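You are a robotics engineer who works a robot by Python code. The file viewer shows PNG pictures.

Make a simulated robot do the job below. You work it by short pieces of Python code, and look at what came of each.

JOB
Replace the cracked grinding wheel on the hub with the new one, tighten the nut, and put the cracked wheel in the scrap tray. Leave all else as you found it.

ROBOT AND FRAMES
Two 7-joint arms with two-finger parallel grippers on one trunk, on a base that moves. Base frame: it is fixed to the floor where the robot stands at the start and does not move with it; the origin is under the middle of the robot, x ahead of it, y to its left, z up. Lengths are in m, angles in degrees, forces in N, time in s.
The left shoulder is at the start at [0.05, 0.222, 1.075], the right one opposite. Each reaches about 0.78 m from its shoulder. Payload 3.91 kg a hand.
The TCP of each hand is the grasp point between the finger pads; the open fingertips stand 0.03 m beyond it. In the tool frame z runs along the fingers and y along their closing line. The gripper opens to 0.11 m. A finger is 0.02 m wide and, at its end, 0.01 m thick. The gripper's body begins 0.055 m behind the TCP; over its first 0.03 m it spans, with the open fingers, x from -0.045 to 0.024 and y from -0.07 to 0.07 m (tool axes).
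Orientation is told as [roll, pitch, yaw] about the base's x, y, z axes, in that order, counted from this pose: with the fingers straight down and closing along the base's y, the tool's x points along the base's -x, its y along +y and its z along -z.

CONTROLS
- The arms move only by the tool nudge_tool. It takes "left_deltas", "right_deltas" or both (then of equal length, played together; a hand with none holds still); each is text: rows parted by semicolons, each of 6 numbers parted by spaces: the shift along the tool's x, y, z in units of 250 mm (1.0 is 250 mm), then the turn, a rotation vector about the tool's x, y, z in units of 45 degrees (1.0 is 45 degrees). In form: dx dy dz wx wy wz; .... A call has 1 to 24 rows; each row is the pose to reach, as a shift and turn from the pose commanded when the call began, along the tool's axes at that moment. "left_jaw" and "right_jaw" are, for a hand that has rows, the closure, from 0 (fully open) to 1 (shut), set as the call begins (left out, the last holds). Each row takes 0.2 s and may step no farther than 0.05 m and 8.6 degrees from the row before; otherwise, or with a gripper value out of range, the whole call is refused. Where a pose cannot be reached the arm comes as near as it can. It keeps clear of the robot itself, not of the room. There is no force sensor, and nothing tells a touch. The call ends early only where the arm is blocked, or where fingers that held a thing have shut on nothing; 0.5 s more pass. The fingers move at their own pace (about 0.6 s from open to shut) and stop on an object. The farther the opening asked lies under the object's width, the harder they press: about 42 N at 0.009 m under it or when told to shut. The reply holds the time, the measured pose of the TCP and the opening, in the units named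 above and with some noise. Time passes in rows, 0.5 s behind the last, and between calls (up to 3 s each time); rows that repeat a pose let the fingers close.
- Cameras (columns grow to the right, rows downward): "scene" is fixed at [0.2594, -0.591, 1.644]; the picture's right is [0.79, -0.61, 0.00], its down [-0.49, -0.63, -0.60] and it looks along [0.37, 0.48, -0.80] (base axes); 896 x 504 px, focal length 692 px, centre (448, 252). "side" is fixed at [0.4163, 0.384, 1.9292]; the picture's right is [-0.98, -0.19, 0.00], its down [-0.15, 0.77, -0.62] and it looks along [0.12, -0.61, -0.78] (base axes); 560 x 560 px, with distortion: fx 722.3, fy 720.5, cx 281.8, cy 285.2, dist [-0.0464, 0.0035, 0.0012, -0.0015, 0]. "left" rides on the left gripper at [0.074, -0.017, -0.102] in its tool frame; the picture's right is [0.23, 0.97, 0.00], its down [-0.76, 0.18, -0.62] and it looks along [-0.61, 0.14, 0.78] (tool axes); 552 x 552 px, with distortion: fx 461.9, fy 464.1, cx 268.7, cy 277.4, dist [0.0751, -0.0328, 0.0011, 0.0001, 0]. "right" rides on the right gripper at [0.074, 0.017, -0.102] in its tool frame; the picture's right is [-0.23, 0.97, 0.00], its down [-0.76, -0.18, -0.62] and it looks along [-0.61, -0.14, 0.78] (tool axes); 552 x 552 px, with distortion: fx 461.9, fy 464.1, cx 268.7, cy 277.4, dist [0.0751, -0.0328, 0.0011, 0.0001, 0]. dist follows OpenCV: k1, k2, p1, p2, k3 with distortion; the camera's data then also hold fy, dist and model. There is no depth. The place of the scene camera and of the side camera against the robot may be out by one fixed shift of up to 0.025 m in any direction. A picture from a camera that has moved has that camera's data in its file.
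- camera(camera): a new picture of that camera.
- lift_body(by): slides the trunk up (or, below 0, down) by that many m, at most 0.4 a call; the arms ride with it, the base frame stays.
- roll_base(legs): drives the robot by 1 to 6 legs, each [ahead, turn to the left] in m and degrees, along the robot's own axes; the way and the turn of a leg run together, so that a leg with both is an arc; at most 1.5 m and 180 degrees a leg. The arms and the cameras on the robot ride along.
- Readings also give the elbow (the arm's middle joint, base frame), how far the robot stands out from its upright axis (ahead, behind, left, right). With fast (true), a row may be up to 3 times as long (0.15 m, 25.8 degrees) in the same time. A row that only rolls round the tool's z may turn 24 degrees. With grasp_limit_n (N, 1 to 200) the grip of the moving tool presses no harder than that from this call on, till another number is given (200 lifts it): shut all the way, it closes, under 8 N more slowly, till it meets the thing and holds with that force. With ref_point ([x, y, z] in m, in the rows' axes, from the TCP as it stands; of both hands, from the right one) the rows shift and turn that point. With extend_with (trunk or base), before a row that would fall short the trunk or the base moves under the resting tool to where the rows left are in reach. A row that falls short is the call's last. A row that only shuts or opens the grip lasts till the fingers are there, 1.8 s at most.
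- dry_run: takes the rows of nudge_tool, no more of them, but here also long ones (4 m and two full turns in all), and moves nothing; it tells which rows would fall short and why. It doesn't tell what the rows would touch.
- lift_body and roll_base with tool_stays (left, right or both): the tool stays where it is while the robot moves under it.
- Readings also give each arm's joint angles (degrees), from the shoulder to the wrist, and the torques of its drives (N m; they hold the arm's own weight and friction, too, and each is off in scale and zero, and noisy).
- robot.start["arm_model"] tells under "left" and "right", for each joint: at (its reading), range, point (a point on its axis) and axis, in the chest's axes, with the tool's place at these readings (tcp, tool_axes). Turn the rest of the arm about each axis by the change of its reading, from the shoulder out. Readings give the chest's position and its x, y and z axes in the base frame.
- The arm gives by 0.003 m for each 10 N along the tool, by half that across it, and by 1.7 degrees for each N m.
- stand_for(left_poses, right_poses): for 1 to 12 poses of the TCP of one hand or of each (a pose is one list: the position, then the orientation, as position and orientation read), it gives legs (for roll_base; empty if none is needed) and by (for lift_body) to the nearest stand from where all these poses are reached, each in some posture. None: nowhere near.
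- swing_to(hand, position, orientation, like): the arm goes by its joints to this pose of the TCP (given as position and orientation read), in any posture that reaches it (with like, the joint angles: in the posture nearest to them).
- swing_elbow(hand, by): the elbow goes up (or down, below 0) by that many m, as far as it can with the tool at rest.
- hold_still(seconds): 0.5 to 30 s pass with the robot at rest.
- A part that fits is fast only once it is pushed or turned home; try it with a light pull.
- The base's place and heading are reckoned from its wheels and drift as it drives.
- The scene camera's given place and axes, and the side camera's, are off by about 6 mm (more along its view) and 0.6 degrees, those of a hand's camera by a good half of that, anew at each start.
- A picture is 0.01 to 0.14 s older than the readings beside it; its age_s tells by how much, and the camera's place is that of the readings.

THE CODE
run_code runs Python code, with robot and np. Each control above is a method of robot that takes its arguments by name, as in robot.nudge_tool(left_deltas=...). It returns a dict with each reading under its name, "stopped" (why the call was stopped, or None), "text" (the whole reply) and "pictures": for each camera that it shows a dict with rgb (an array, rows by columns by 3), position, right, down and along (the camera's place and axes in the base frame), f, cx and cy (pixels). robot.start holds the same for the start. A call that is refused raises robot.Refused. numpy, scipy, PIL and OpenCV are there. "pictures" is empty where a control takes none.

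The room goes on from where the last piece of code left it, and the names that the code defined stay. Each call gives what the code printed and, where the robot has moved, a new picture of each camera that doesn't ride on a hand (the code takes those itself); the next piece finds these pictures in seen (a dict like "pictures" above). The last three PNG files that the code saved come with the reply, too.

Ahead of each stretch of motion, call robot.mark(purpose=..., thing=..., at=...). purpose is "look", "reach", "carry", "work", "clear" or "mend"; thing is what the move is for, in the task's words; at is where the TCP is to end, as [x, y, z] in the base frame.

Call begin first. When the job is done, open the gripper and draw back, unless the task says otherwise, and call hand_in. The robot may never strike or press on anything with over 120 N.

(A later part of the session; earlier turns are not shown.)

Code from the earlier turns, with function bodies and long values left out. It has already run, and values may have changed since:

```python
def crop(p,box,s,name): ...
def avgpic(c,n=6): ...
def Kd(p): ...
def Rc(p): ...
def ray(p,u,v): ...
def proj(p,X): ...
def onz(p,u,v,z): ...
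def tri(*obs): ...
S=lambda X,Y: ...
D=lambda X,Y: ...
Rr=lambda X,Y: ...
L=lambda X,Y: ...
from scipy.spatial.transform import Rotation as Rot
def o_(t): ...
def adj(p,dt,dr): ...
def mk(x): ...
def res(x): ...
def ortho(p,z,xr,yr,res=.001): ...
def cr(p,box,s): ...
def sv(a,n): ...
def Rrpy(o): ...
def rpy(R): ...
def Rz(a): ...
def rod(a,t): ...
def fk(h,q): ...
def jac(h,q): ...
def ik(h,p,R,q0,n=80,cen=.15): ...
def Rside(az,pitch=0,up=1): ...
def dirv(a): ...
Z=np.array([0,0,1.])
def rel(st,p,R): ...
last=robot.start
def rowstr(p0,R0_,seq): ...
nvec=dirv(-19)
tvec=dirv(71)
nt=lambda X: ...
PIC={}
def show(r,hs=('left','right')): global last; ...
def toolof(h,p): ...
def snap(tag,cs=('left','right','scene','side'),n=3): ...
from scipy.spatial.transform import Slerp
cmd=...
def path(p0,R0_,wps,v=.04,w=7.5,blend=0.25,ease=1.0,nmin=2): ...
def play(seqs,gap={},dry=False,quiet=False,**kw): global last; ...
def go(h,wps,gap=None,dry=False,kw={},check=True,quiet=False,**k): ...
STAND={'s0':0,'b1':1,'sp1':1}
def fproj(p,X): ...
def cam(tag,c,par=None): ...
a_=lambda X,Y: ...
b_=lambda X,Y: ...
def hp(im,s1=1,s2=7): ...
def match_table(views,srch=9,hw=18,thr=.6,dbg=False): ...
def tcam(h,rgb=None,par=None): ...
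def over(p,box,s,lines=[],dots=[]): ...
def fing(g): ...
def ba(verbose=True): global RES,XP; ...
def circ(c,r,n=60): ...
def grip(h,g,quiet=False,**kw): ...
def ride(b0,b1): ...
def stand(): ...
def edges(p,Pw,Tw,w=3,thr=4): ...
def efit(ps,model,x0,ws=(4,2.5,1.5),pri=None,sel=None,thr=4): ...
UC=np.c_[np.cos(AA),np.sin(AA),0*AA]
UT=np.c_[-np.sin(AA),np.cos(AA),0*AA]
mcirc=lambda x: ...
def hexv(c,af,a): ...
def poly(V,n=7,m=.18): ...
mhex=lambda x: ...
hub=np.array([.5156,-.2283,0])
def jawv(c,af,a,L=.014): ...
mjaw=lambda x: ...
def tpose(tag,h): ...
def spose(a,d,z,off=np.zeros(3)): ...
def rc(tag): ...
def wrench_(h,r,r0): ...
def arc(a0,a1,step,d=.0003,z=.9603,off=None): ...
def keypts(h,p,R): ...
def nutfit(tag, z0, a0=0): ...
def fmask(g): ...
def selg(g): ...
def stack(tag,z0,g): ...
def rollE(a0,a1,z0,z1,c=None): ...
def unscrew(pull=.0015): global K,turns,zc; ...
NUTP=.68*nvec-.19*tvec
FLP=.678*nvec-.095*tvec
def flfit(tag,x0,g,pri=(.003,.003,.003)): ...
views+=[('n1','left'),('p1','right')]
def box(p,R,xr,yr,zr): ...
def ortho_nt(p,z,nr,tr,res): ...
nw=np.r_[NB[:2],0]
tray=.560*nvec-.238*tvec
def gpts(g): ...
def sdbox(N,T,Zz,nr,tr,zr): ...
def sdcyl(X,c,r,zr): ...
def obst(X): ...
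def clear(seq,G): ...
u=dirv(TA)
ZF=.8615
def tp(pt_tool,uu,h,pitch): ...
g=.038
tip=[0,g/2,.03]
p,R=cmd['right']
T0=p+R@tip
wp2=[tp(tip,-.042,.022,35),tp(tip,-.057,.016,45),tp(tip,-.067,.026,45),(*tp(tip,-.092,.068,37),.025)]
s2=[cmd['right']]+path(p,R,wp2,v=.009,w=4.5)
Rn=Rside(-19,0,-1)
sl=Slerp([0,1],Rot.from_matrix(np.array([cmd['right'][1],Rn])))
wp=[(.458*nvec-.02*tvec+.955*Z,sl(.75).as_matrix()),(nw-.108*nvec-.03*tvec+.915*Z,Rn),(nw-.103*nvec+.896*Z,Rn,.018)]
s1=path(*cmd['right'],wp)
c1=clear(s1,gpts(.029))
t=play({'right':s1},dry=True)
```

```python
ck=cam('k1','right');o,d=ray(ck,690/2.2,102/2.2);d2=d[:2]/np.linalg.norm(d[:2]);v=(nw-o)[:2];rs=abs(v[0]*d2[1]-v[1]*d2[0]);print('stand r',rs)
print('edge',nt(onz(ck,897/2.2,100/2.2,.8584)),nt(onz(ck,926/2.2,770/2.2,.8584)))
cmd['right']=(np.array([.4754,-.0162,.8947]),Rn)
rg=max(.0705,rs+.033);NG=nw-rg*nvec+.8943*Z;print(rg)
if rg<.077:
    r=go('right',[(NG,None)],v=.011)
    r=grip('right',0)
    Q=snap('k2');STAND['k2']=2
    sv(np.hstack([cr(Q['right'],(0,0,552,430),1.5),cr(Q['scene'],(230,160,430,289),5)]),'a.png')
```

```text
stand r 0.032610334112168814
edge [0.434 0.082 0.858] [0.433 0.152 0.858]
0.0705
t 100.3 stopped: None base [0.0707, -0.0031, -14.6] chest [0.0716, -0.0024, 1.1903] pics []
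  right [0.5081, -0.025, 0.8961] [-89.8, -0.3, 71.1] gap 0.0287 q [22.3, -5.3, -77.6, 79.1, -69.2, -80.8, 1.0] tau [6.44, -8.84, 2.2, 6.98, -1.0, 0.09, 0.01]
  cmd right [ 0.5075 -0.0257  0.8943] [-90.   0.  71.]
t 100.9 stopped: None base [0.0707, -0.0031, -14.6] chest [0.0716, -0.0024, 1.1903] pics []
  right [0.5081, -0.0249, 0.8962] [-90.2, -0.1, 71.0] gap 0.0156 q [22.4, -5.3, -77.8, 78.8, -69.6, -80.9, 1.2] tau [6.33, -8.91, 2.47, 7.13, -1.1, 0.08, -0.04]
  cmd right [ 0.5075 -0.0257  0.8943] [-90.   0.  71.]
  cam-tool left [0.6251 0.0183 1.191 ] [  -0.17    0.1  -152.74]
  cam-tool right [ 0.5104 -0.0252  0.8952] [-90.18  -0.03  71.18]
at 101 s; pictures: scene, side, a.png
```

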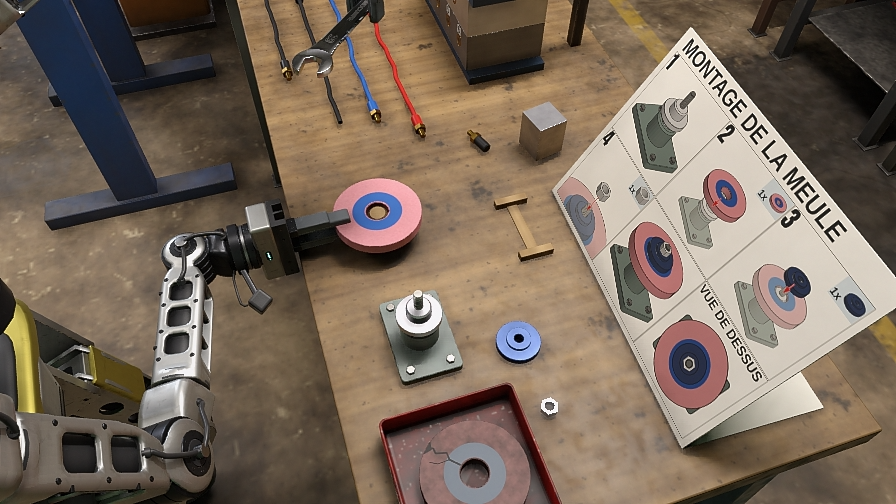

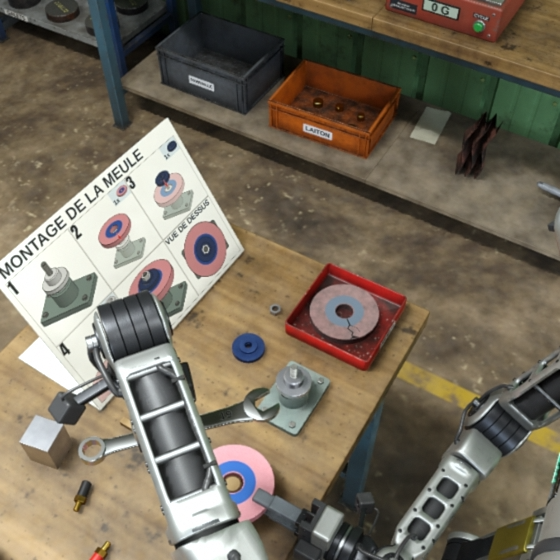

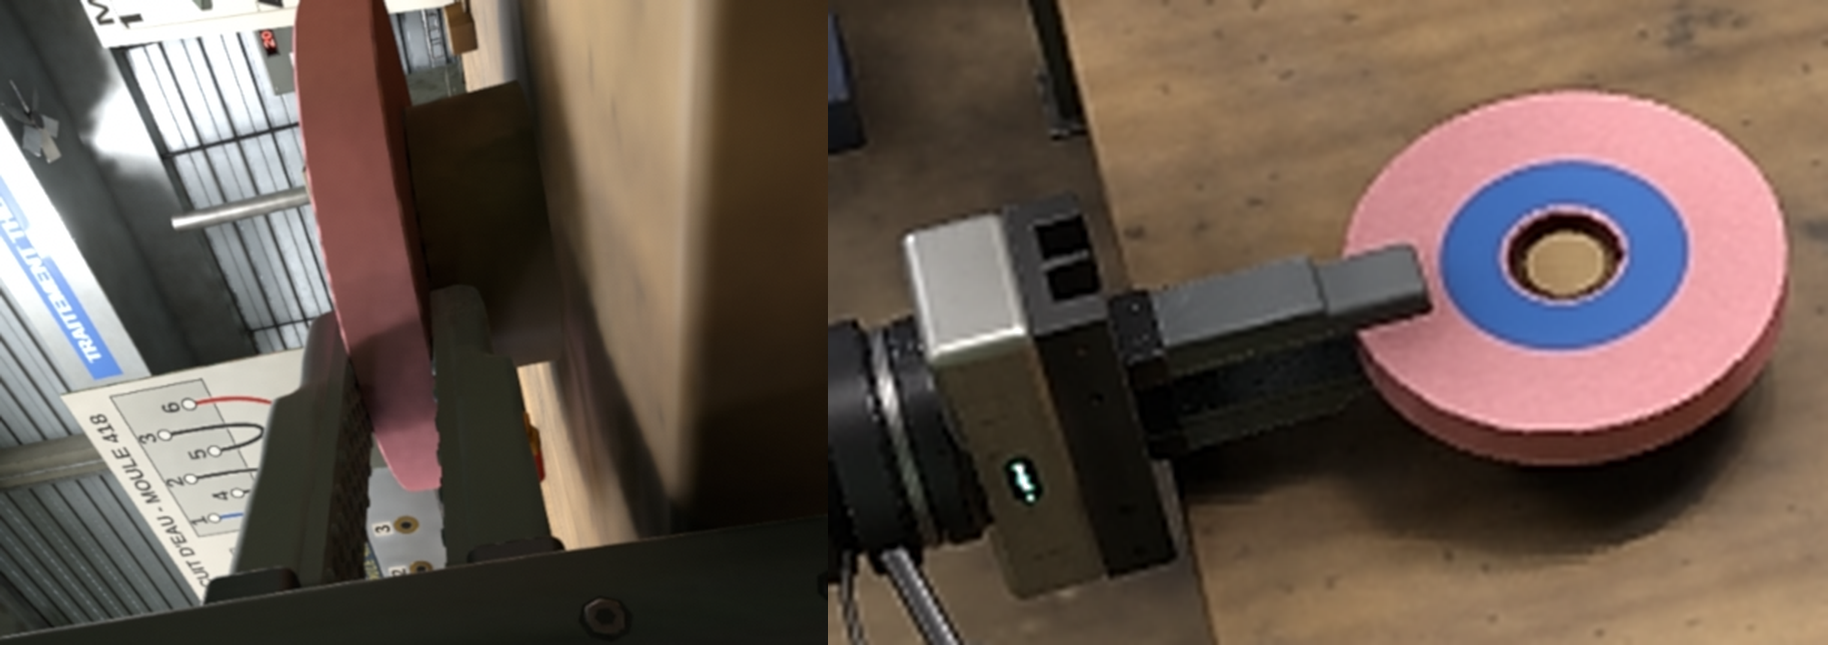

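```python
HA=-10;Rh=Rside(HA,0,-1);HG=hub-.0695*dirv(HA)
robot.mark(purpose='carry',thing='new wheel',at=[float(v) for v in HG+.928*Z])
wp=[(NG+.022*Z,None,.007),(NG+.075*Z-.004*nvec,None,.022),(NG+.10*Z-.06*tvec,Rside(-16,0,-1)),(HG+.997*Z+.004*tvec,Rh),(HG+.98*Z,None,.012),(HG+.952*Z,None,.011)]
r=go('right',wp,v=.032)
Q=snap('k3',n=4);STAND['k3']=2
def fitb(tag,z,cs=('scene','side','left'),rad=.0347,pri=None):
    ps=[cam(tag,c) if c!='left' else dict(CL,rgb=PIC[tag]['left']['rgb']) for c in cs]
    return efit(ps,lambda x:(x[:3]+rad*UC,UT),hub+z*Z,ws=(3,2,1.2),pri=pri)
views+=[('o1','left'),('f6','right')];match_table(views);ba(False);CL=cam('o1','left')
print('old seated',fitb('o1',.936),fitb('o1',.936,('scene','side')))
print('new',fitb('k3',.959),fitb('k3',.959,('scene','side')))
sv(np.hstack([cr(Q['right'],(100,0,500,400),1.7),cr(Q['scene'],(375,250,460,350),6.8),cr(Q['left'],(345,260,430,360),6.8)]),'a.png')
```

```text
t 105.1 stopped: None base [0.0707, -0.0031, -14.6] chest [0.0719, -0.0025, 1.1906] pics []
  right [0.4483, -0.2133, 0.9533] [-90.0, 0.0, 79.7] gap 0.016 q [17.7, 39.3, -68.8, 123.4, -59.2, -67.7, -1.8] tau [6.65, 2.51, 4.93, 8.68, -1.97, 0.09, -0.01]
  cmd right [ 0.4472 -0.2162  0.952 ] [-90.   0.  80.]
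  cam-tool left [0.6253 0.0182 1.1907] [  -0.19    0.08 -152.75]
  cam-tool right [ 0.4491 -0.2154  0.9511] [-90.06   0.03  79.83]
215 {('s0', 'scene'): 149, ('s0', 'side'): 159, ('m0', 'left'): 18, ('b1', 'left'): 50, ('n1', 'left'): 61, ('m1', 'right'): 44, ('o1', 'left'): 56, ('sp1', 'left'): 14, ('s0', 'left'): 40, ('sp4', 'left'): 17, ('f6', 'right'): 21, ('b1', 'right'): 22, ('s0', 'right'): 30, ('m0', 'right'): 15, ('p1', 'right'): 6, ('sp1', 'scene'): 7, ('sp1', 'side'): 2}
old seated (array([ 0.5155, -0.2287,  0.9361]), 0.1, 240) (array([ 0.5155, -0.2286,  0.936 ]), 0.11, 178)
new (array([ 0.5168, -0.2279,  0.9588]), 0.11, 237) (array([ 0.517 , -0.2278,  0.9585]), 0.1, 180)
at 105 s; pictures: scene, side, a.png
```

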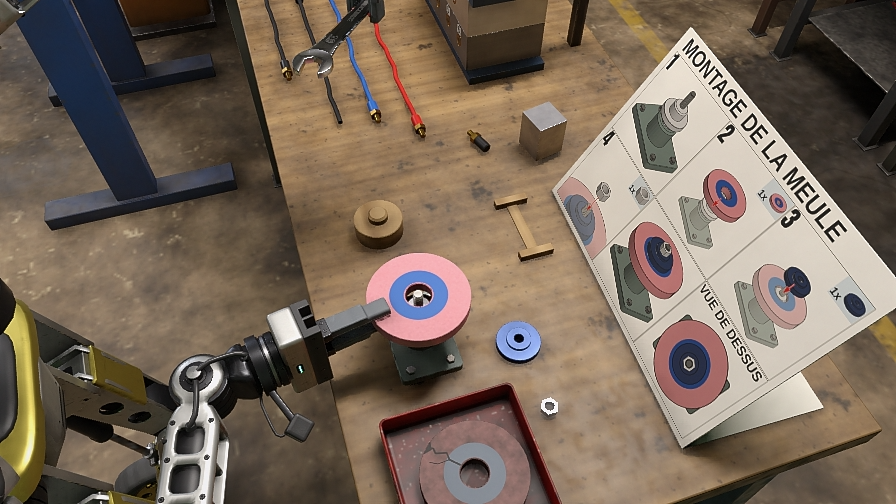

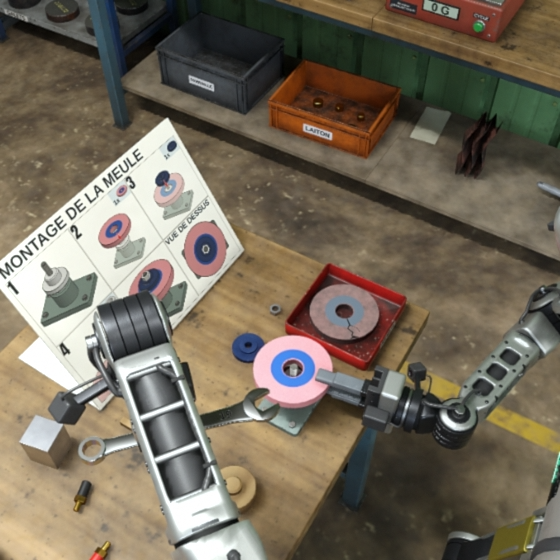

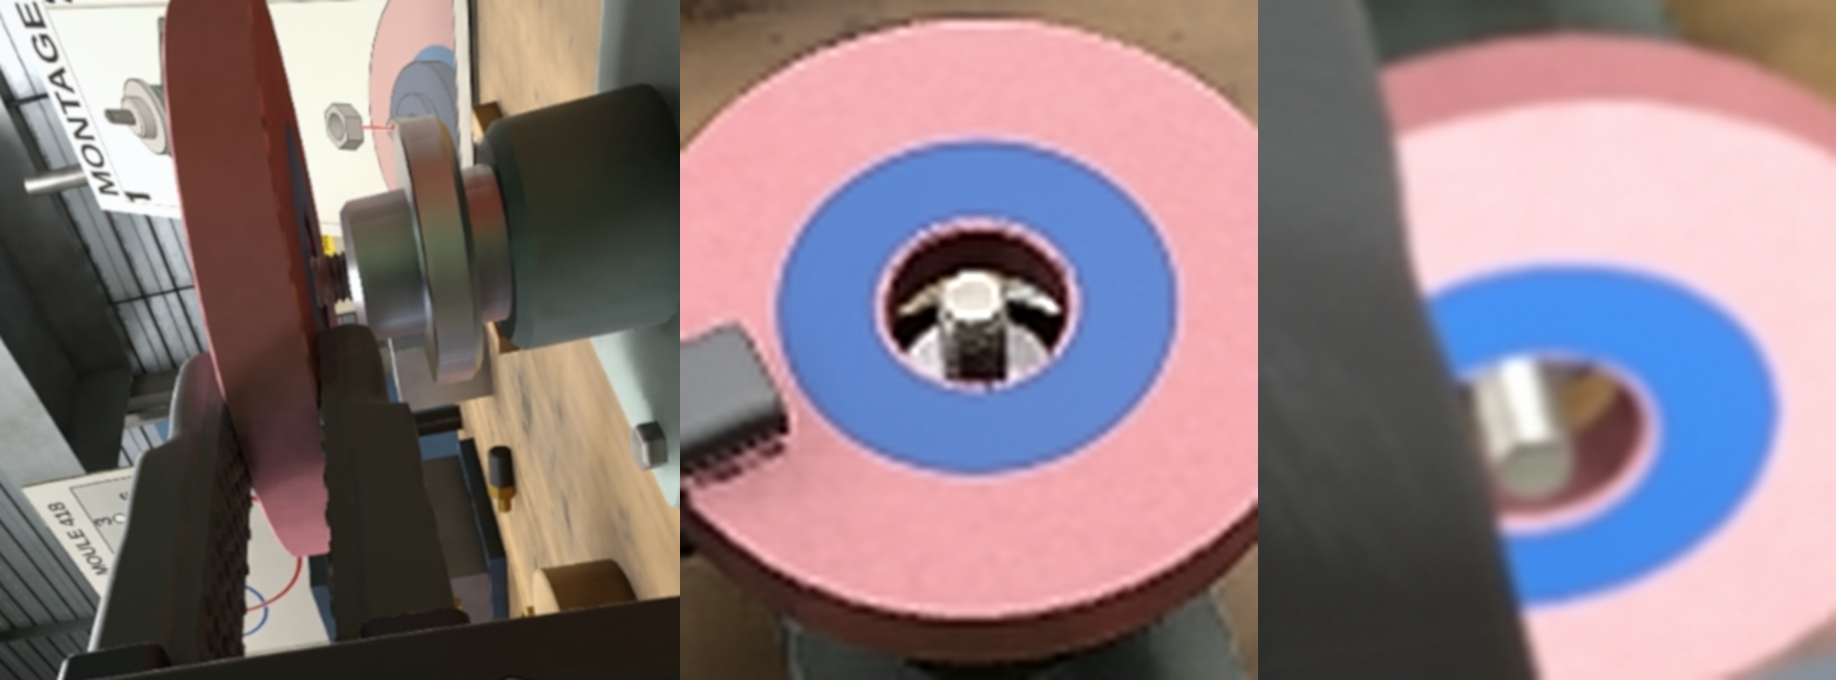

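```python
r0=last;H2=HG+[-.0013,-.0006,0]
r=go('right',[(H2+.948*Z,None),(H2+.928*Z,None)],v=.0045)
print(wrench_('right',r,r0))
Q=snap('k4',n=4);STAND['k4']=2;print('new',fitb('k4',.937))
sv(np.hstack([cr(Q['right'],(100,0,500,400),1.7),cr(Q['scene'],(375,260,460,360),6.8),cr(Q['left'],(345,255,430,355),6.8)]),'a.png')
```

```text
t 107.0 stopped: None base [0.0707, -0.0031, -14.6] chest [0.0719, -0.0024, 1.1906] pics []
  right [0.4481, -0.2158, 0.93] [-90.1, -0.2, 80.0] gap 0.016 q [16.1, 39.1, -69.6, 119.5, -63.1, -66.2, 2.8] tau [5.24, 3.91, 4.28, 6.99, -1.66, -0.31, 0.0]
  cmd right [ 0.4459 -0.2168  0.928 ] [-90.   0.  80.]
(array([-1.6, -2.4, -5. ]), array([-0.1 , -0.61,  0.08]))
  cam-tool left [0.6254 0.0183 1.1908] [  -0.17    0.08 -152.74]
  cam-tool right [ 0.4478 -0.2171  0.9287] [-90.18  -0.06  80.02]
new (array([ 0.5152, -0.2288,  0.9362]), 0.1, 239)
at 107 s; pictures: scene, side, a.png
```

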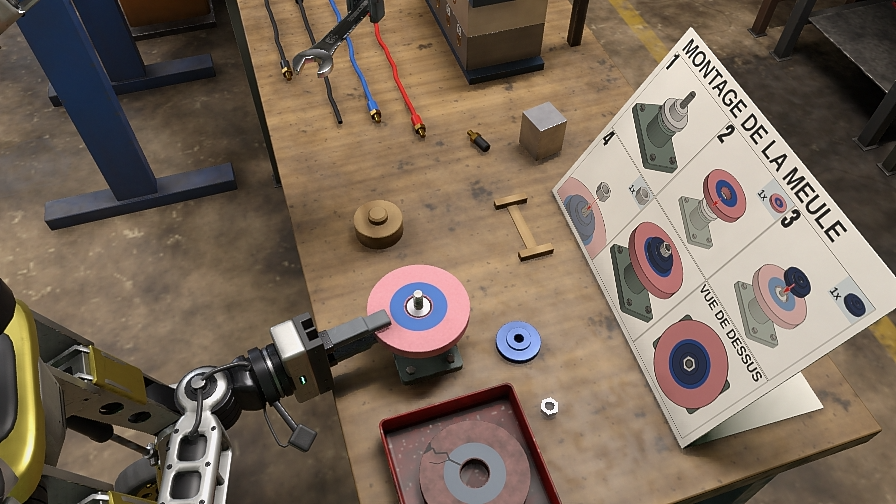

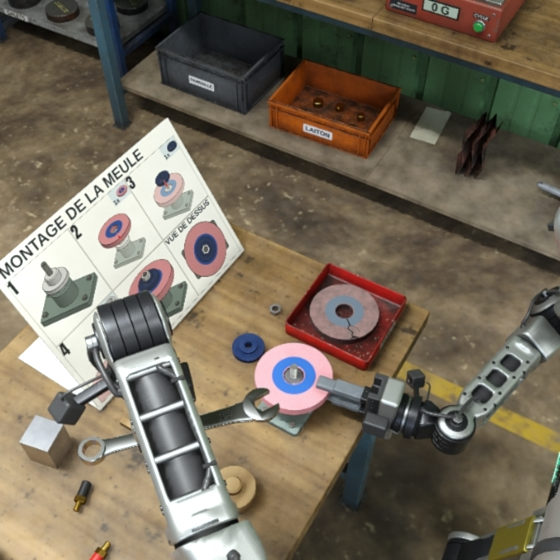

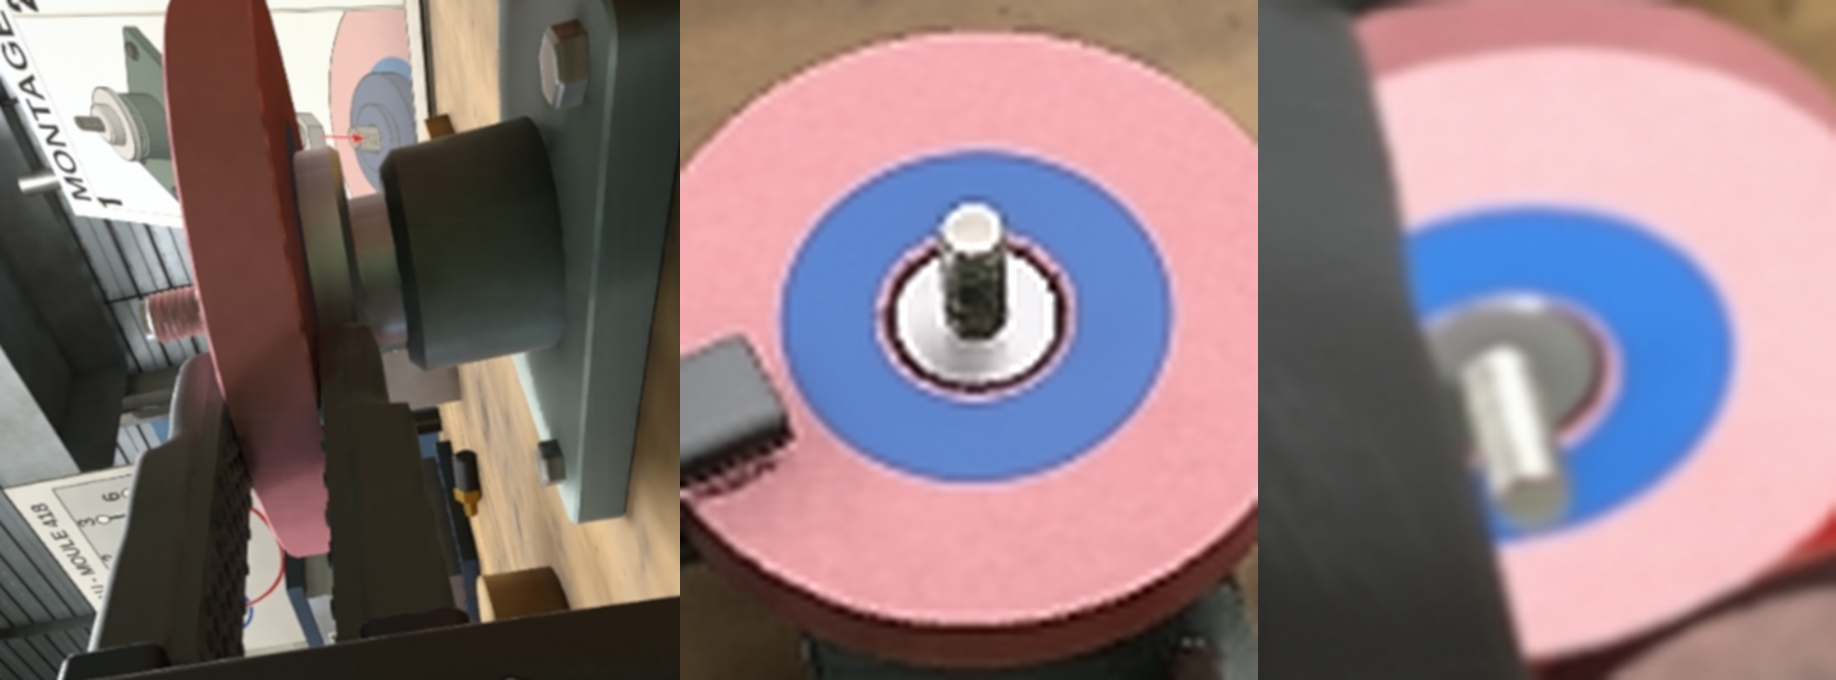

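```python
FL,*e=efit([cam('f6','right'),cam('k4','scene')],lambda x:(x[:3]+.0284*UC,UT),FLP+.868*Z,ws=(5,3,1.5));print('flange',FL,e)
best=min((efit([cam('f6','right')],mhex,[*NUTP[:2],.869,.0191,a],ws=(5,3,1.5),pri=np.array([1,1,1e-5,1e-4,100])) for a in range(0,60,10)),key=lambda b:b[1]/b[2]);print('nut',best);NT=best[0]
Rv=Rrpy([0,0,161]);sl=Slerp([0,1],Rot.from_matrix(np.array([cmd['right'][1],Rv])));FP=np.r_[FL[:2],0]
wp=[(H2+.929*Z-.042*dirv(HA),None,.02),(np.array([.40,-.225,.965]),sl(.12).as_matrix()),(np.array([.42,-.26,1.005]),sl(.38).as_matrix()),(np.array([.52,-.305,1.035]),sl(.76).as_matrix()),(FP+.99*Z,Rv),(FP+.945*Z,Rv,.03)]
s1=[cmd['right']]+path(*cmd['right'],wp,w=8);c1=clear(s1[4:],gpts(.045));t=play({'right':s1},dry=True);print(len(s1),c1,t)
if min(c1.values())>.009 and 'every' in t:
    robot.mark(purpose='reach',thing='flange',at=[float(v) for v in FP+.891*Z])
    r=play({'right':s1},{'right':.045})
    Q=snap('g1');STAND['g1']=2;print('new',fitb('g1',.936,('side','left')))
    b,im=flfit('g1',[0,0,.078],.045);print(b);sv(over(tcam('right',Q['right']['rgb']),(0,0,552,400),2,[circ(b[0],.0284)]),'a.png')
```

```text
flange [ 0.6109 -0.312   0.8677] [0.19, 173]
nut (array([  0.5819,  -0.4027,   0.869 ,   0.019 , -18.6168]), 0.07, 47)
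21 {'table': 0.0497, 'hubwheel': 0.0234, 'stud': 0.0527, 'arbor': 0.0699, 'ped': 0.0532, 'new': 0.1562, 'tray': 0.0454} right hand would fall short: row 9 (row 9: joint 4 at its end (1 is at the shoulder); short by 0.015 m and 8.0 degrees; another posture of the arm reaches the last pose; with extend_with the robot looks for a place from which the rows are in reach)
at 107 s; pictures: scene, side
```

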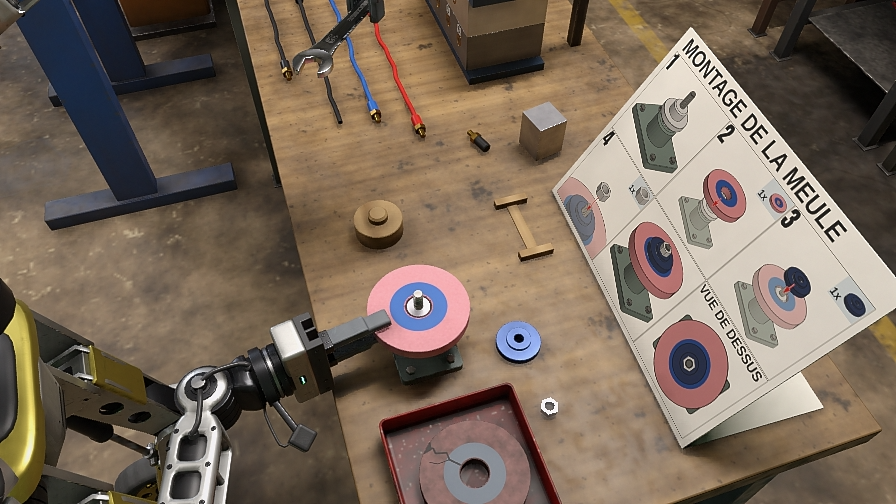

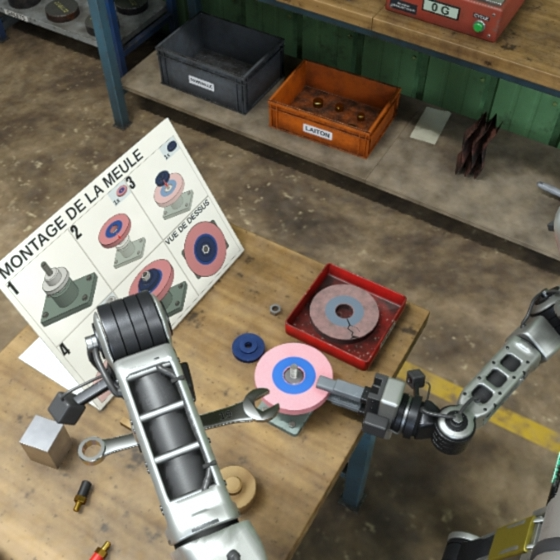

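```python
wp=[(H2+.929*Z-.042*dirv(HA),None,.02),(np.array([.405,-.225,.972]),sl(.08).as_matrix()),(np.array([.448,-.262,1.01]),sl(.36).as_matrix()),(np.array([.53,-.305,1.03]),sl(.76).as_matrix()),(FP+.99*Z,Rv),(FP+.945*Z,Rv,.03)]
s1=[cmd['right']]+path(*cmd['right'],wp,w=8);c1=clear(s1[4:],gpts(.045));t=play({'right':s1},dry=True);print(len(s1),c1,t)
if min(c1.values())>.009 and 'every' in t:
    robot.mark(purpose='reach',thing='flange',at=[float(v) for v in FP+.891*Z])
    r=play({'right':s1},{'right':.045})
    Q=snap('g1');STAND['g1']=2;print('new',fitb('g1',.936,('side','left')))
    b,im=flfit('g1',[0,0,.078],.045);print(b);sv(over(tcam('right',Q['right']['rgb']),(0,0,552,400),2,[circ(b[0],.0284)]),'a.png')
```

```text
21 {'table': 0.0564, 'hubwheel': 0.0157, 'stud': 0.0496, 'arbor': 0.0567, 'ped': 0.0503, 'new': 0.1585, 'tray': 0.0454} every row is in reach
t 111.9 stopped: None base [0.0707, -0.0031, -14.6] chest [0.0716, -0.0025, 1.1902] pics []
  right [0.6107, -0.3123, 0.9489] [0.3, 0.0, 160.9] gap 0.0449 q [80.9, 15.9, -80.5, 45.2, 78.7, -88.9, -146.9] tau [15.08, 0.89, 4.38, 2.16, -0.03, 0.12, 0.08]
  cmd right [ 0.6109 -0.312   0.945 ] [  0.   0. 161.]
  cam-tool left [0.6251 0.0182 1.1909] [  -0.16    0.09 -152.74]
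  cam-tool right [ 0.6118 -0.3138  0.9462] [  0.12  -0.02 161.1 ]
new (array([ 0.5153, -0.2284,  0.9366]), 0.11, 151)
(array([-0.0007, -0.0008,  0.0797]), 0.18, 88)
at 112 s; pictures: scene, side, a.png
```

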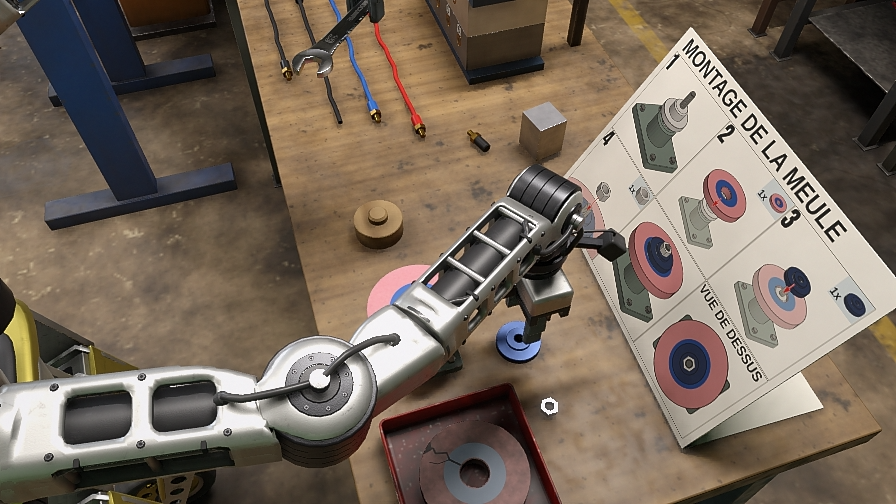

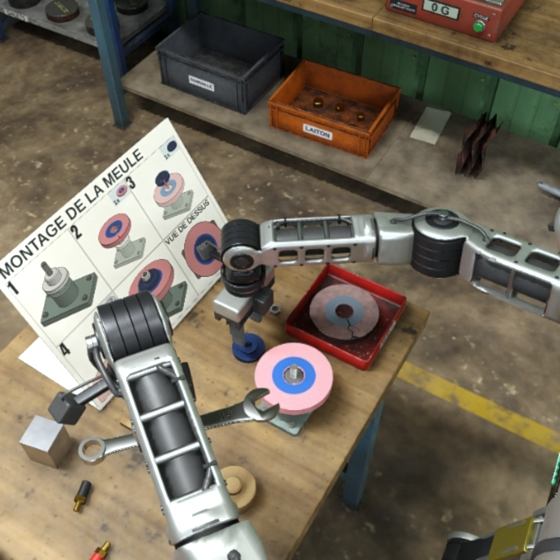

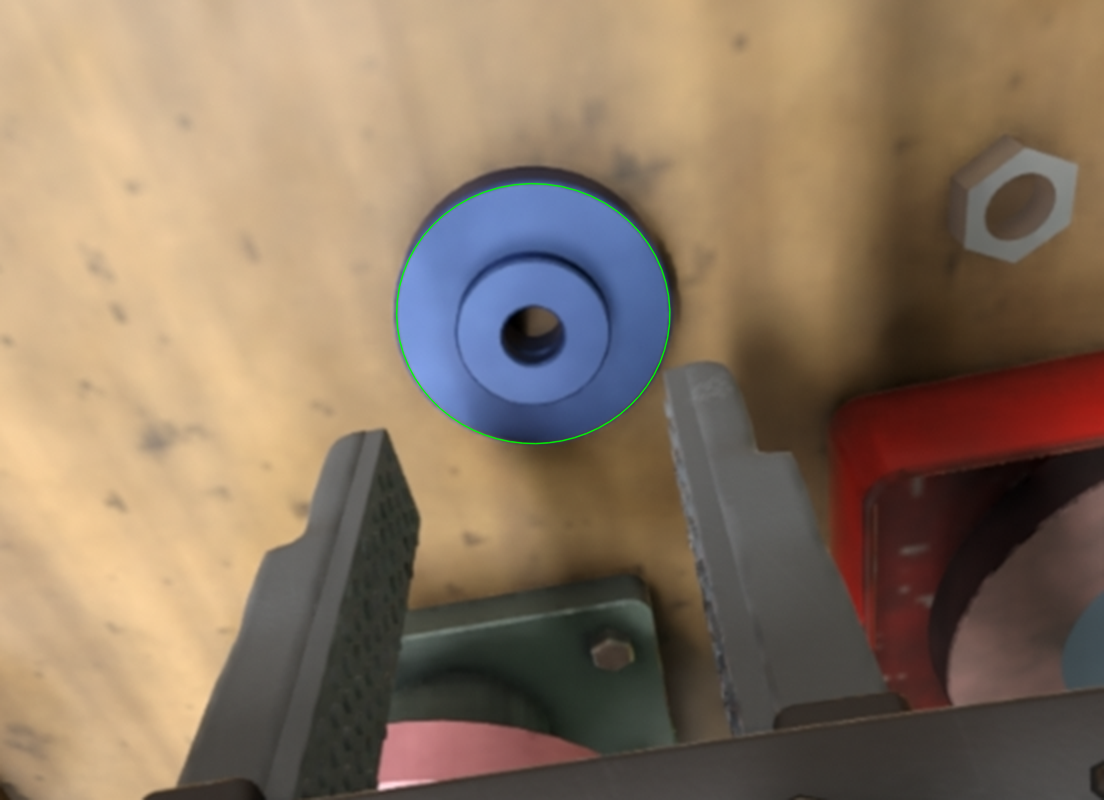

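```python
cmd['right']=(FP+.868*Z-Rv@b[0],Rv)
r=go('right',[(FP+.905*Z,None,.018),(FP+.8908*Z,None,.009)],gap=.074)
Q=snap('g2',('right',));b,i1=flfit('g2',[0,0,.0228],.074);print(b)
if np.linalg.norm(b[0][:2])<.003 and b[0][2]<.0255:
    r=grip('right',0)
    robot.mark(purpose='carry',thing='flange',at=[.5156,-.2283,.968])
    r=go('right',[(FP+.92*Z,None,.02),(FP+1.005*Z-.008*dirv(-41),None),(hub+1.014*Z+.015*dirv(-41),None),(hub+1.002*Z,None,.012)],v=.035)
    Q=snap('g3',n=4);STAND['g3']=2;b,i2=flfit('g3',[0,0,.0228],.057);print(b)
    sv(np.hstack([over(tcam('right',Q['right']['rgb']),(60,0,480,400),2.2,[circ(b[0],.0284),circ([0,0,.066],.0347),circ([0,0,.066],.0622)]),cr(Q['left'],(335,265,445,375),8)]),'a.png')
```

```text
t 113.5 stopped: None base [0.0707, -0.0031, -14.6] chest [0.0717, -0.0024, 1.1902] pics []
  right [0.6104, -0.3106, 0.89] [0.3, 0.0, 160.9] gap 0.0739 q [75.6, 13.2, -80.8, 40.1, 76.4, -83.1, -149.1] tau [14.53, 1.01, 3.87, 1.98, -0.02, 0.06, 0.06]
  cmd right [ 0.6109 -0.312   0.8908] [  0.   0. 161.]
  cam-tool right [ 0.6113 -0.3102  0.8913] [  0.15  -0.06 161.12]
(array([-0.0002,  0.0016,  0.0226]), 0.17, 89)
t 114.5 stopped: None base [0.0707, -0.0031, -14.6] chest [0.0716, -0.0024, 1.1902] pics []
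  right [0.6104, -0.3108, 0.8898] [0.4, -0.1, 161.0] gap 0.0572 q [75.6, 13.1, -80.9, 40.0, 76.3, -83.1, -149.0] tau [15.19, 0.37, 3.89, 1.97, 0.05, 0.13, 0.05]
  cmd right [ 0.6109 -0.312   0.8908] [  0.   0. 161.]
t 117.2 stopped: None base [0.0707, -0.0031, -14.6] chest [0.0718, -0.0024, 1.19] pics []
  right [0.5163, -0.2269, 1.0027] [0.2, 0.0, 161.0] gap 0.0572 q [83.0, 26.8, -79.6, 86.7, 83.2, -97.1, -116.6] tau [13.24, -0.17, 6.45, 0.9, -0.06, 0.13, 0.01]
  cmd right [ 0.5156 -0.2283  1.002 ] [  0.   0. 161.]
  cam-tool left [0.6253 0.0182 1.1909] [  -0.17    0.09 -152.74]
  cam-tool right [ 0.5173 -0.2277  1.    ] [  0.19  -0.06 161.04]
(array([0.0014, 0.0001, 0.0208]), 0.13, 67)
at 117 s; pictures: scene, side, a.png
```

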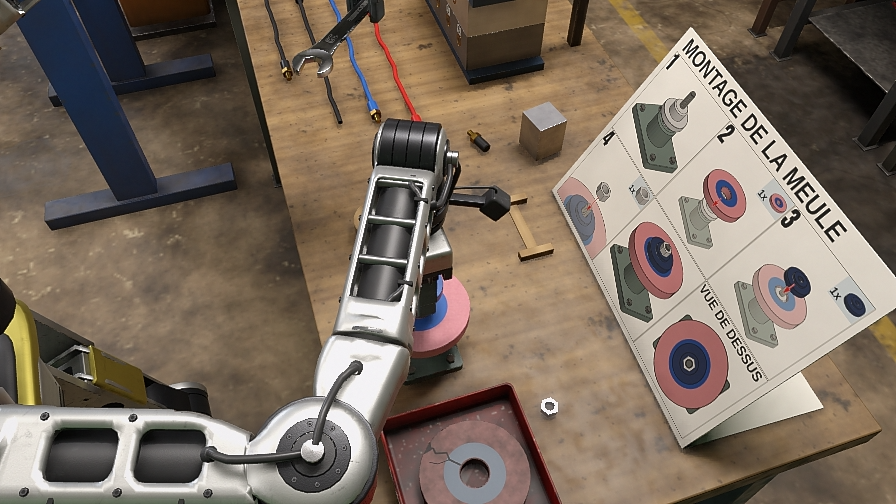

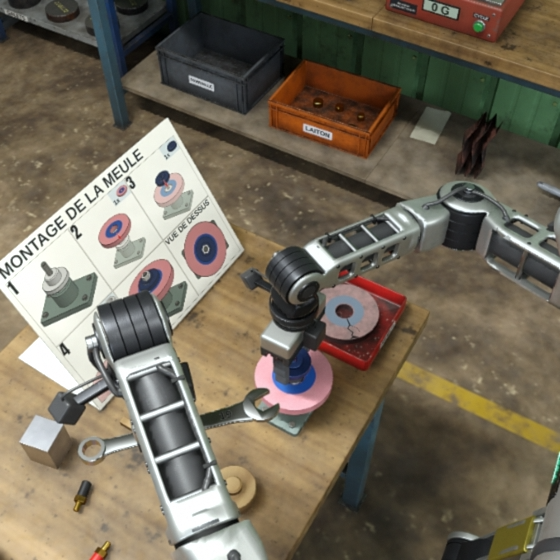

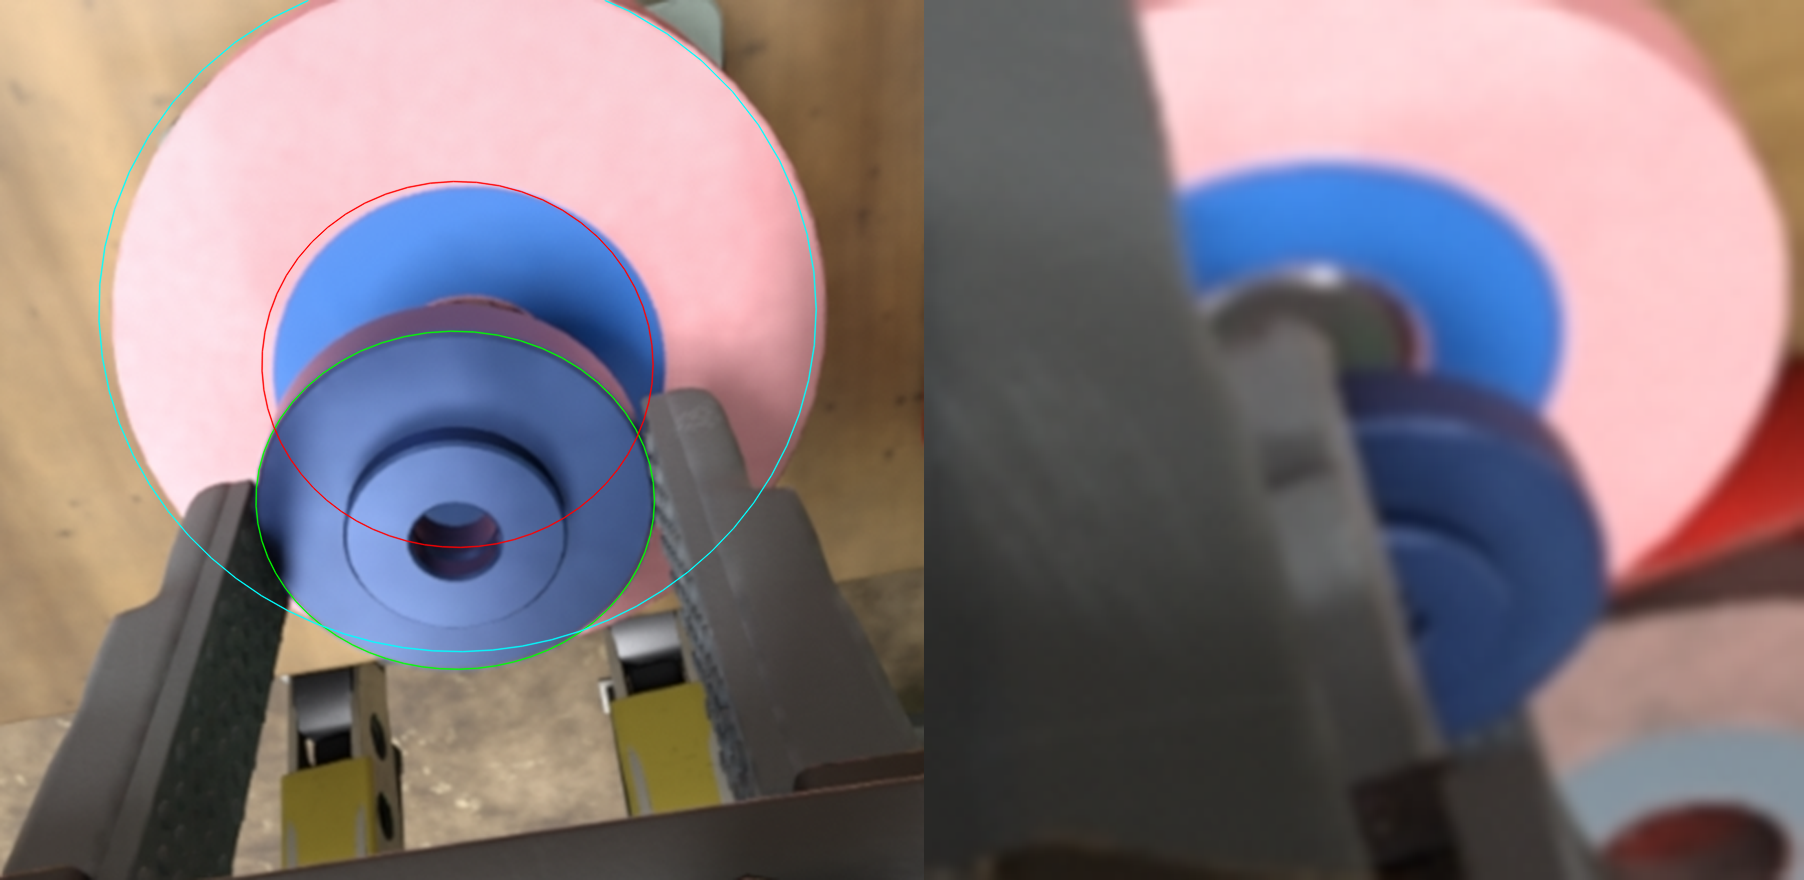

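```python
def holefit(tag,z=.0187):
    p=tcam('right',PIC[tag]['right']['rgb']);return efit([p],mcirc,[0,0,z,.007],ws=(4,2,1.5),pri=np.array([1,1,1e-5,1]))
print(holefit('f3'),holefit('g2'),holefit('g3'))
def wheelfit(tag,z0,g,vmax=552,ws=(8,4,1.5)):
    p=tcam('right',PIC[tag]['right']['rgb']);sg=selg(g)
    return efit([p],lambda x:(np.vstack([x[:3]+.0348*UC,x[:3]+[0,0,.0005]+.0622*UC]),np.vstack([UT,UT])),[0,0,z0],ws=ws,sel=lambda i,e:sg(i,e)&(e[:,1]<vmax))
w=wheelfit('g3',.066,.057,180);print(w)
p=tcam('right',PIC['g3']['right']['rgb']);print(efit([p],lambda x:(x[:3]+.0348*UC,UT),w[0],ws=(2,1.5),sel=lambda i,e:e[:,1]<175))
print(wheelfit('n1',.071,.036),stack('n1',.071,.036))
sv(over(p,(90,0,450,330),3,[circ(w[0],.0348),circ(w[0]+[0,0,.0005],.0622)]),'a.png')
```

```text
(array([-0.0012, -0.0004,  0.0187,  0.0068]), 0.1, 94) (array([-0.001 ,  0.0015,  0.0187,  0.0068]), 0.09, 94) (array([-0.0009, -0.0004,  0.0187,  0.0069]), 0.1, 94)
(array([-0.0012,  0.0018,  0.0658]), 0.1, 80)
(array([-0.0012,  0.0019,  0.0656]), 0.05, 44)
(array([-0.002 , -0.0006,  0.0713]), 0.16, 122) (array([-0.0022, -0.0007,  0.0715]), 0.11, 69)
at 117 s; pictures: a.png
```

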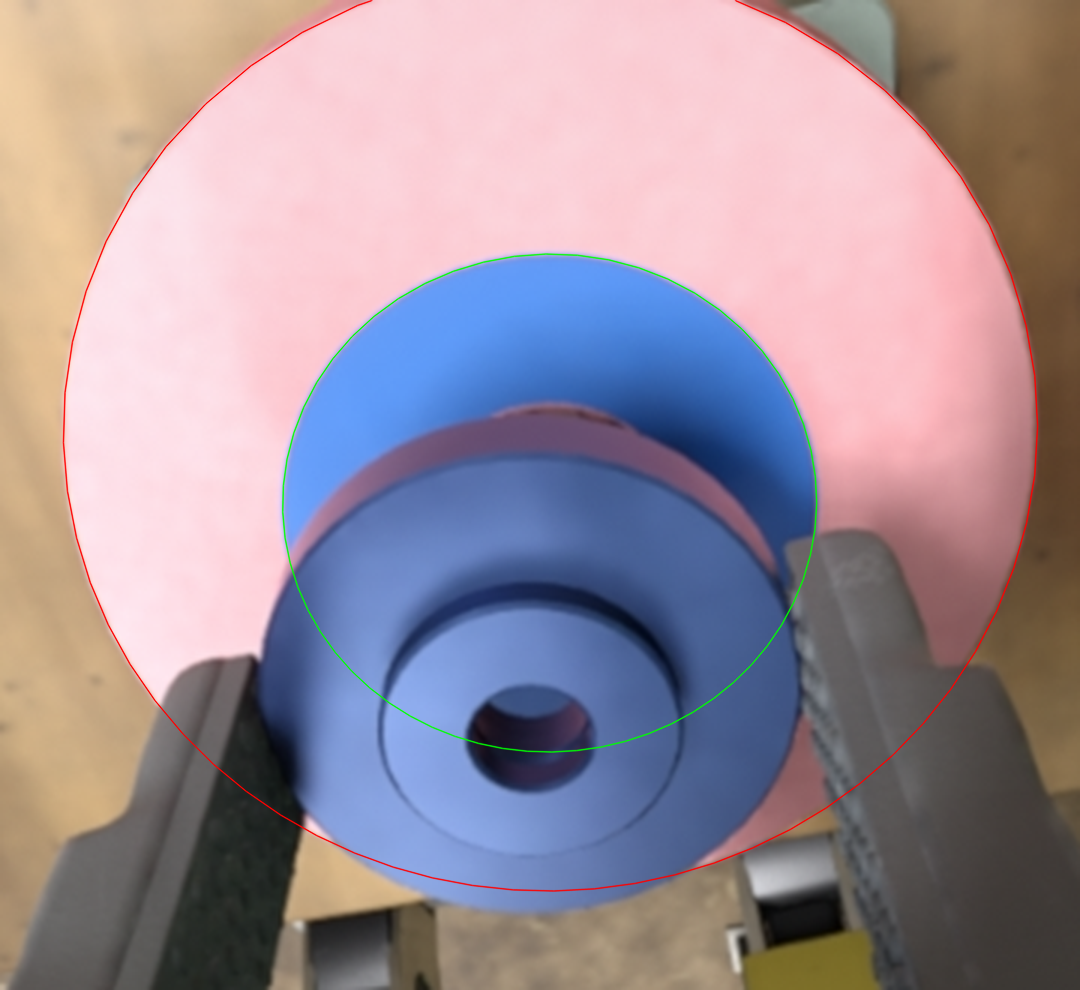

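```python
r0=last;p_,R_=cmd['right'];p1=p_+R_@np.array([-.0006,.0022,0])
r=go('right',[(p1-.002*Z,None,.003),(p1-.012*Z,None,.004),(p1-.0342*Z,None,.006)])
print(wrench_('right',r,r0))
Q=snap('g4');STAND['g4']=2;w=wheelfit('g4',.0325,.057,200);print(w,holefit('g4'))
sv(np.hstack([cr(Q['right'],(60,0,480,400),2.2),cr(Q['left'],(335,255,445,365),8)]),'a.png')
```

```text
t 119.5 stopped: None base [0.0707, -0.0031, -14.6] chest [0.0716, -0.0024, 1.19] pics []
  right [0.5143, -0.2287, 0.9681] [0.2, 0.0, 161.0] gap 0.0572 q [79.6, 27.3, -81.0, 86.9, 80.4, -93.8, -117.0] tau [13.01, 0.05, 5.9, 1.07, -0.18, 0.1, 0.07]
  cmd right [ 0.5143 -0.2302  0.9678] [  0.   0. 161.]
(array([-1.5, -0.1, -1.1]), array([-0.1 , -0.33, -0.06]))
  cam-tool left [0.6251 0.0183 1.191 ] [  -0.16    0.1  -152.74]
  cam-tool right [ 0.5156 -0.2288  0.9673] [  0.23  -0.16 161.07]
(array([-0.0001, -0.0004,  0.0322]), 0.1, 74) (array([-0.0011, -0.0005,  0.0187,  0.0069]), 0.16, 64)
at 119 s; pictures: scene, side, a.png
```

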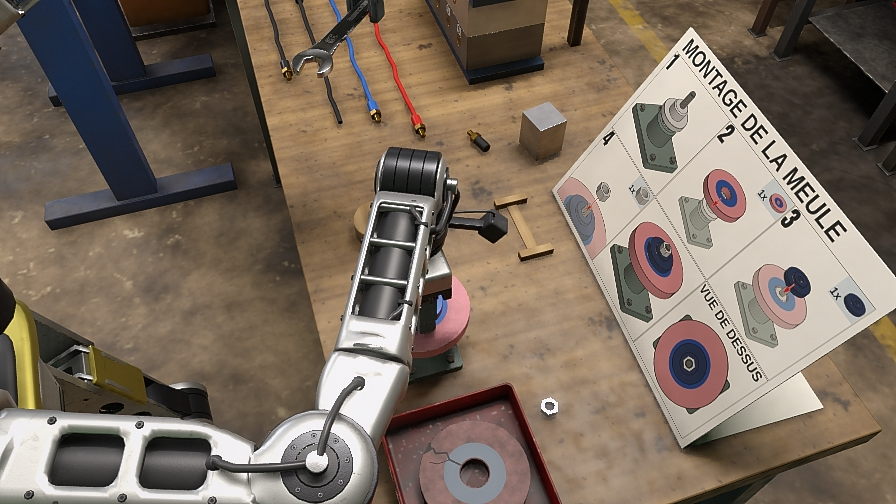

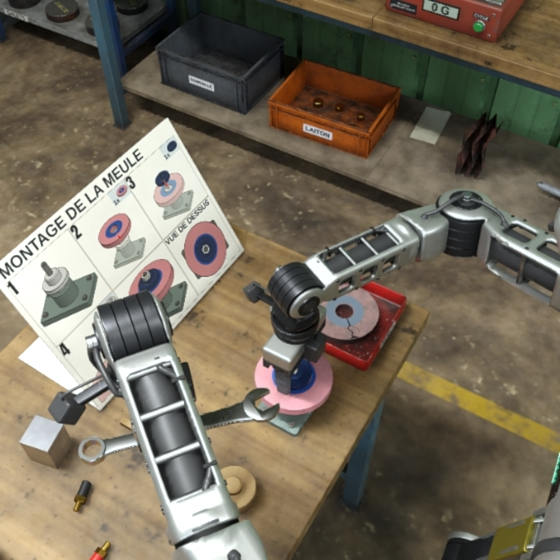

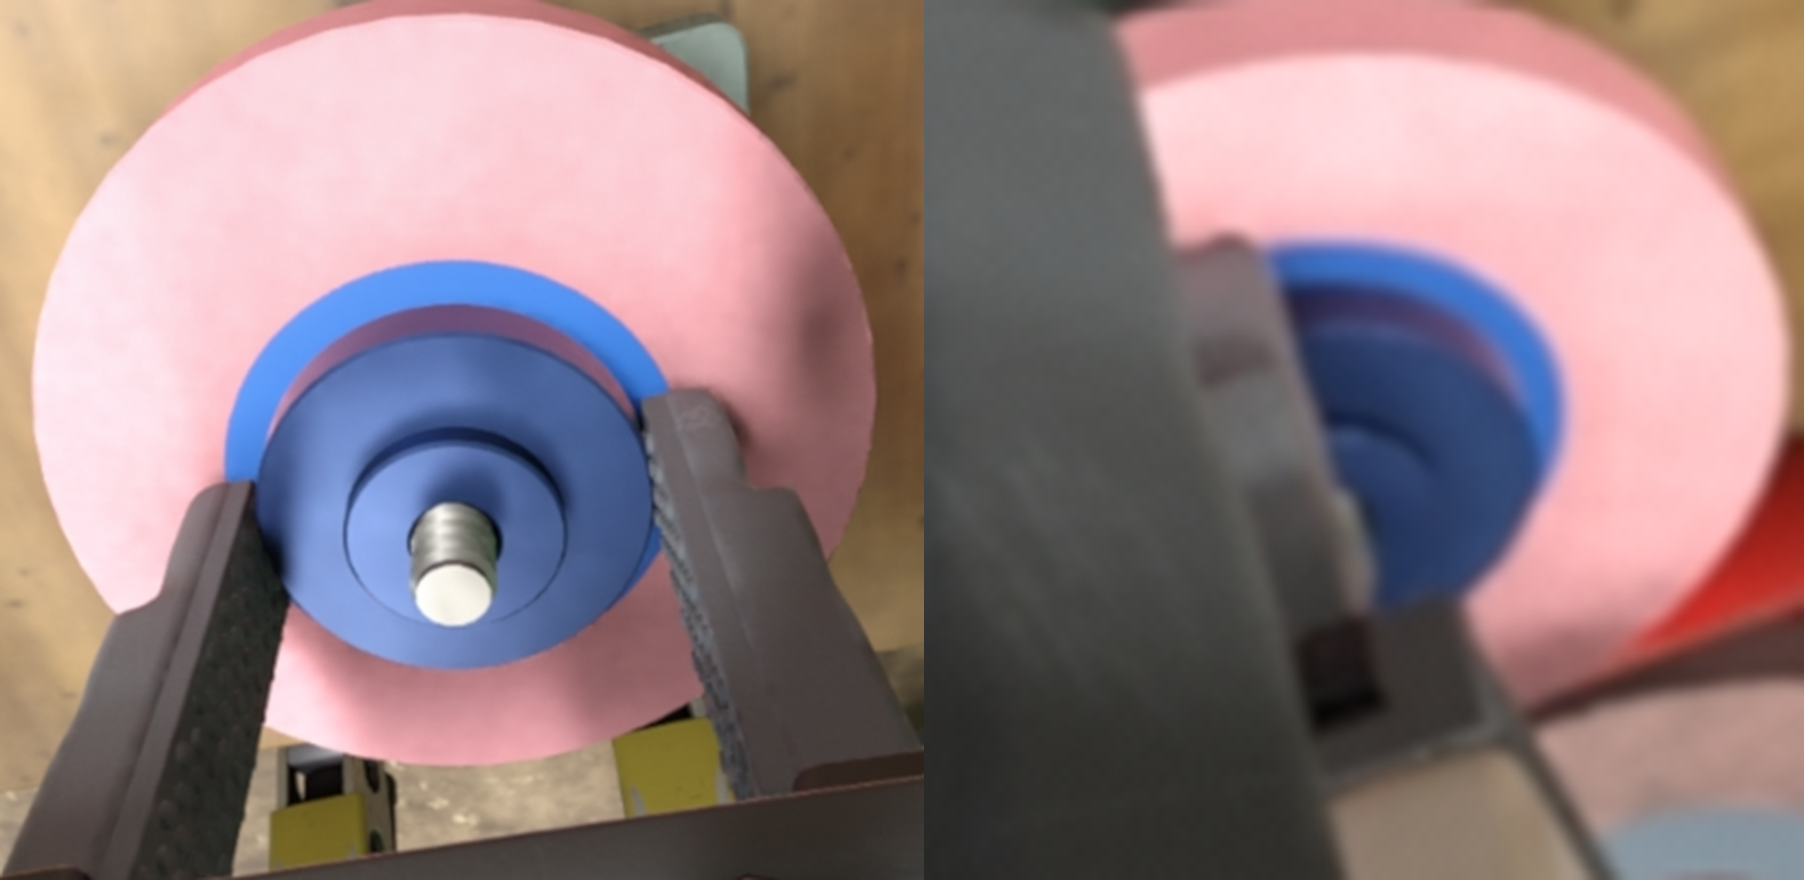

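```python
HC=np.r_[p1[:2],0];NP=np.r_[NT[:2],0]
robot.mark(purpose='reach',thing='nut',at=[float(v) for v in NP+.891*Z])
s1=[cmd['right']]+path(*cmd['right'],[(HC+.985*Z,None,.015),(HC+1.012*Z+[.004,-.008,0],None,.025),(NP+.99*Z+[-.012,.03,0],Rrpy([0,0,161.4])),(NP+.925*Z,None,.03)])
t=play({'right':s1+[(NP+.89*Z,s1[-1][1])]},dry=True);print(clear(s1,gpts(.07)),t)
if 'every' in t:
    r=play({'right':s1},{'right':.07})
    Q=snap('h1');STAND['h1']=2;b,im=nutfit('h1',.056);print(b)
    sv(over(tcam('right',Q['right']['rgb']),(150,60,400,310),3,[hexv(b[0][:3],*b[0][3:])]),'a.png')
```

```text
{'table': 0.0364, 'hubwheel': 0.0018, 'stud': 0.0176, 'arbor': 0.017, 'ped': 0.0179, 'new': 0.091, 'tray': 0.029} every row is in reach
t 122.5 stopped: None base [0.0707, -0.0031, -14.6] chest [0.0716, -0.0024, 1.1904] pics []
  right [0.5826, -0.4017, 0.9244] [-0.1, -0.1, 161.4] gap 0.0703 q [78.2, 26.8, -80.1, 47.7, 79.2, -86.1, -155.6] tau [14.39, 0.74, 4.49, 1.35, -0.07, 0.15, 0.04]
  cmd right [ 0.5819 -0.4027  0.925 ] [  0.    0.  161.4]
  cam-tool left [0.6251 0.0183 1.191 ] [  -0.16    0.1  -152.74]
  cam-tool right [ 0.582  -0.4016  0.9244] [ -0.15  -0.04 161.38]
(array([-0.0006,  0.0014,  0.0557,  0.0191,  0.0939]), 0.09, 77)
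at 122 s; pictures: scene, side, a.png
```

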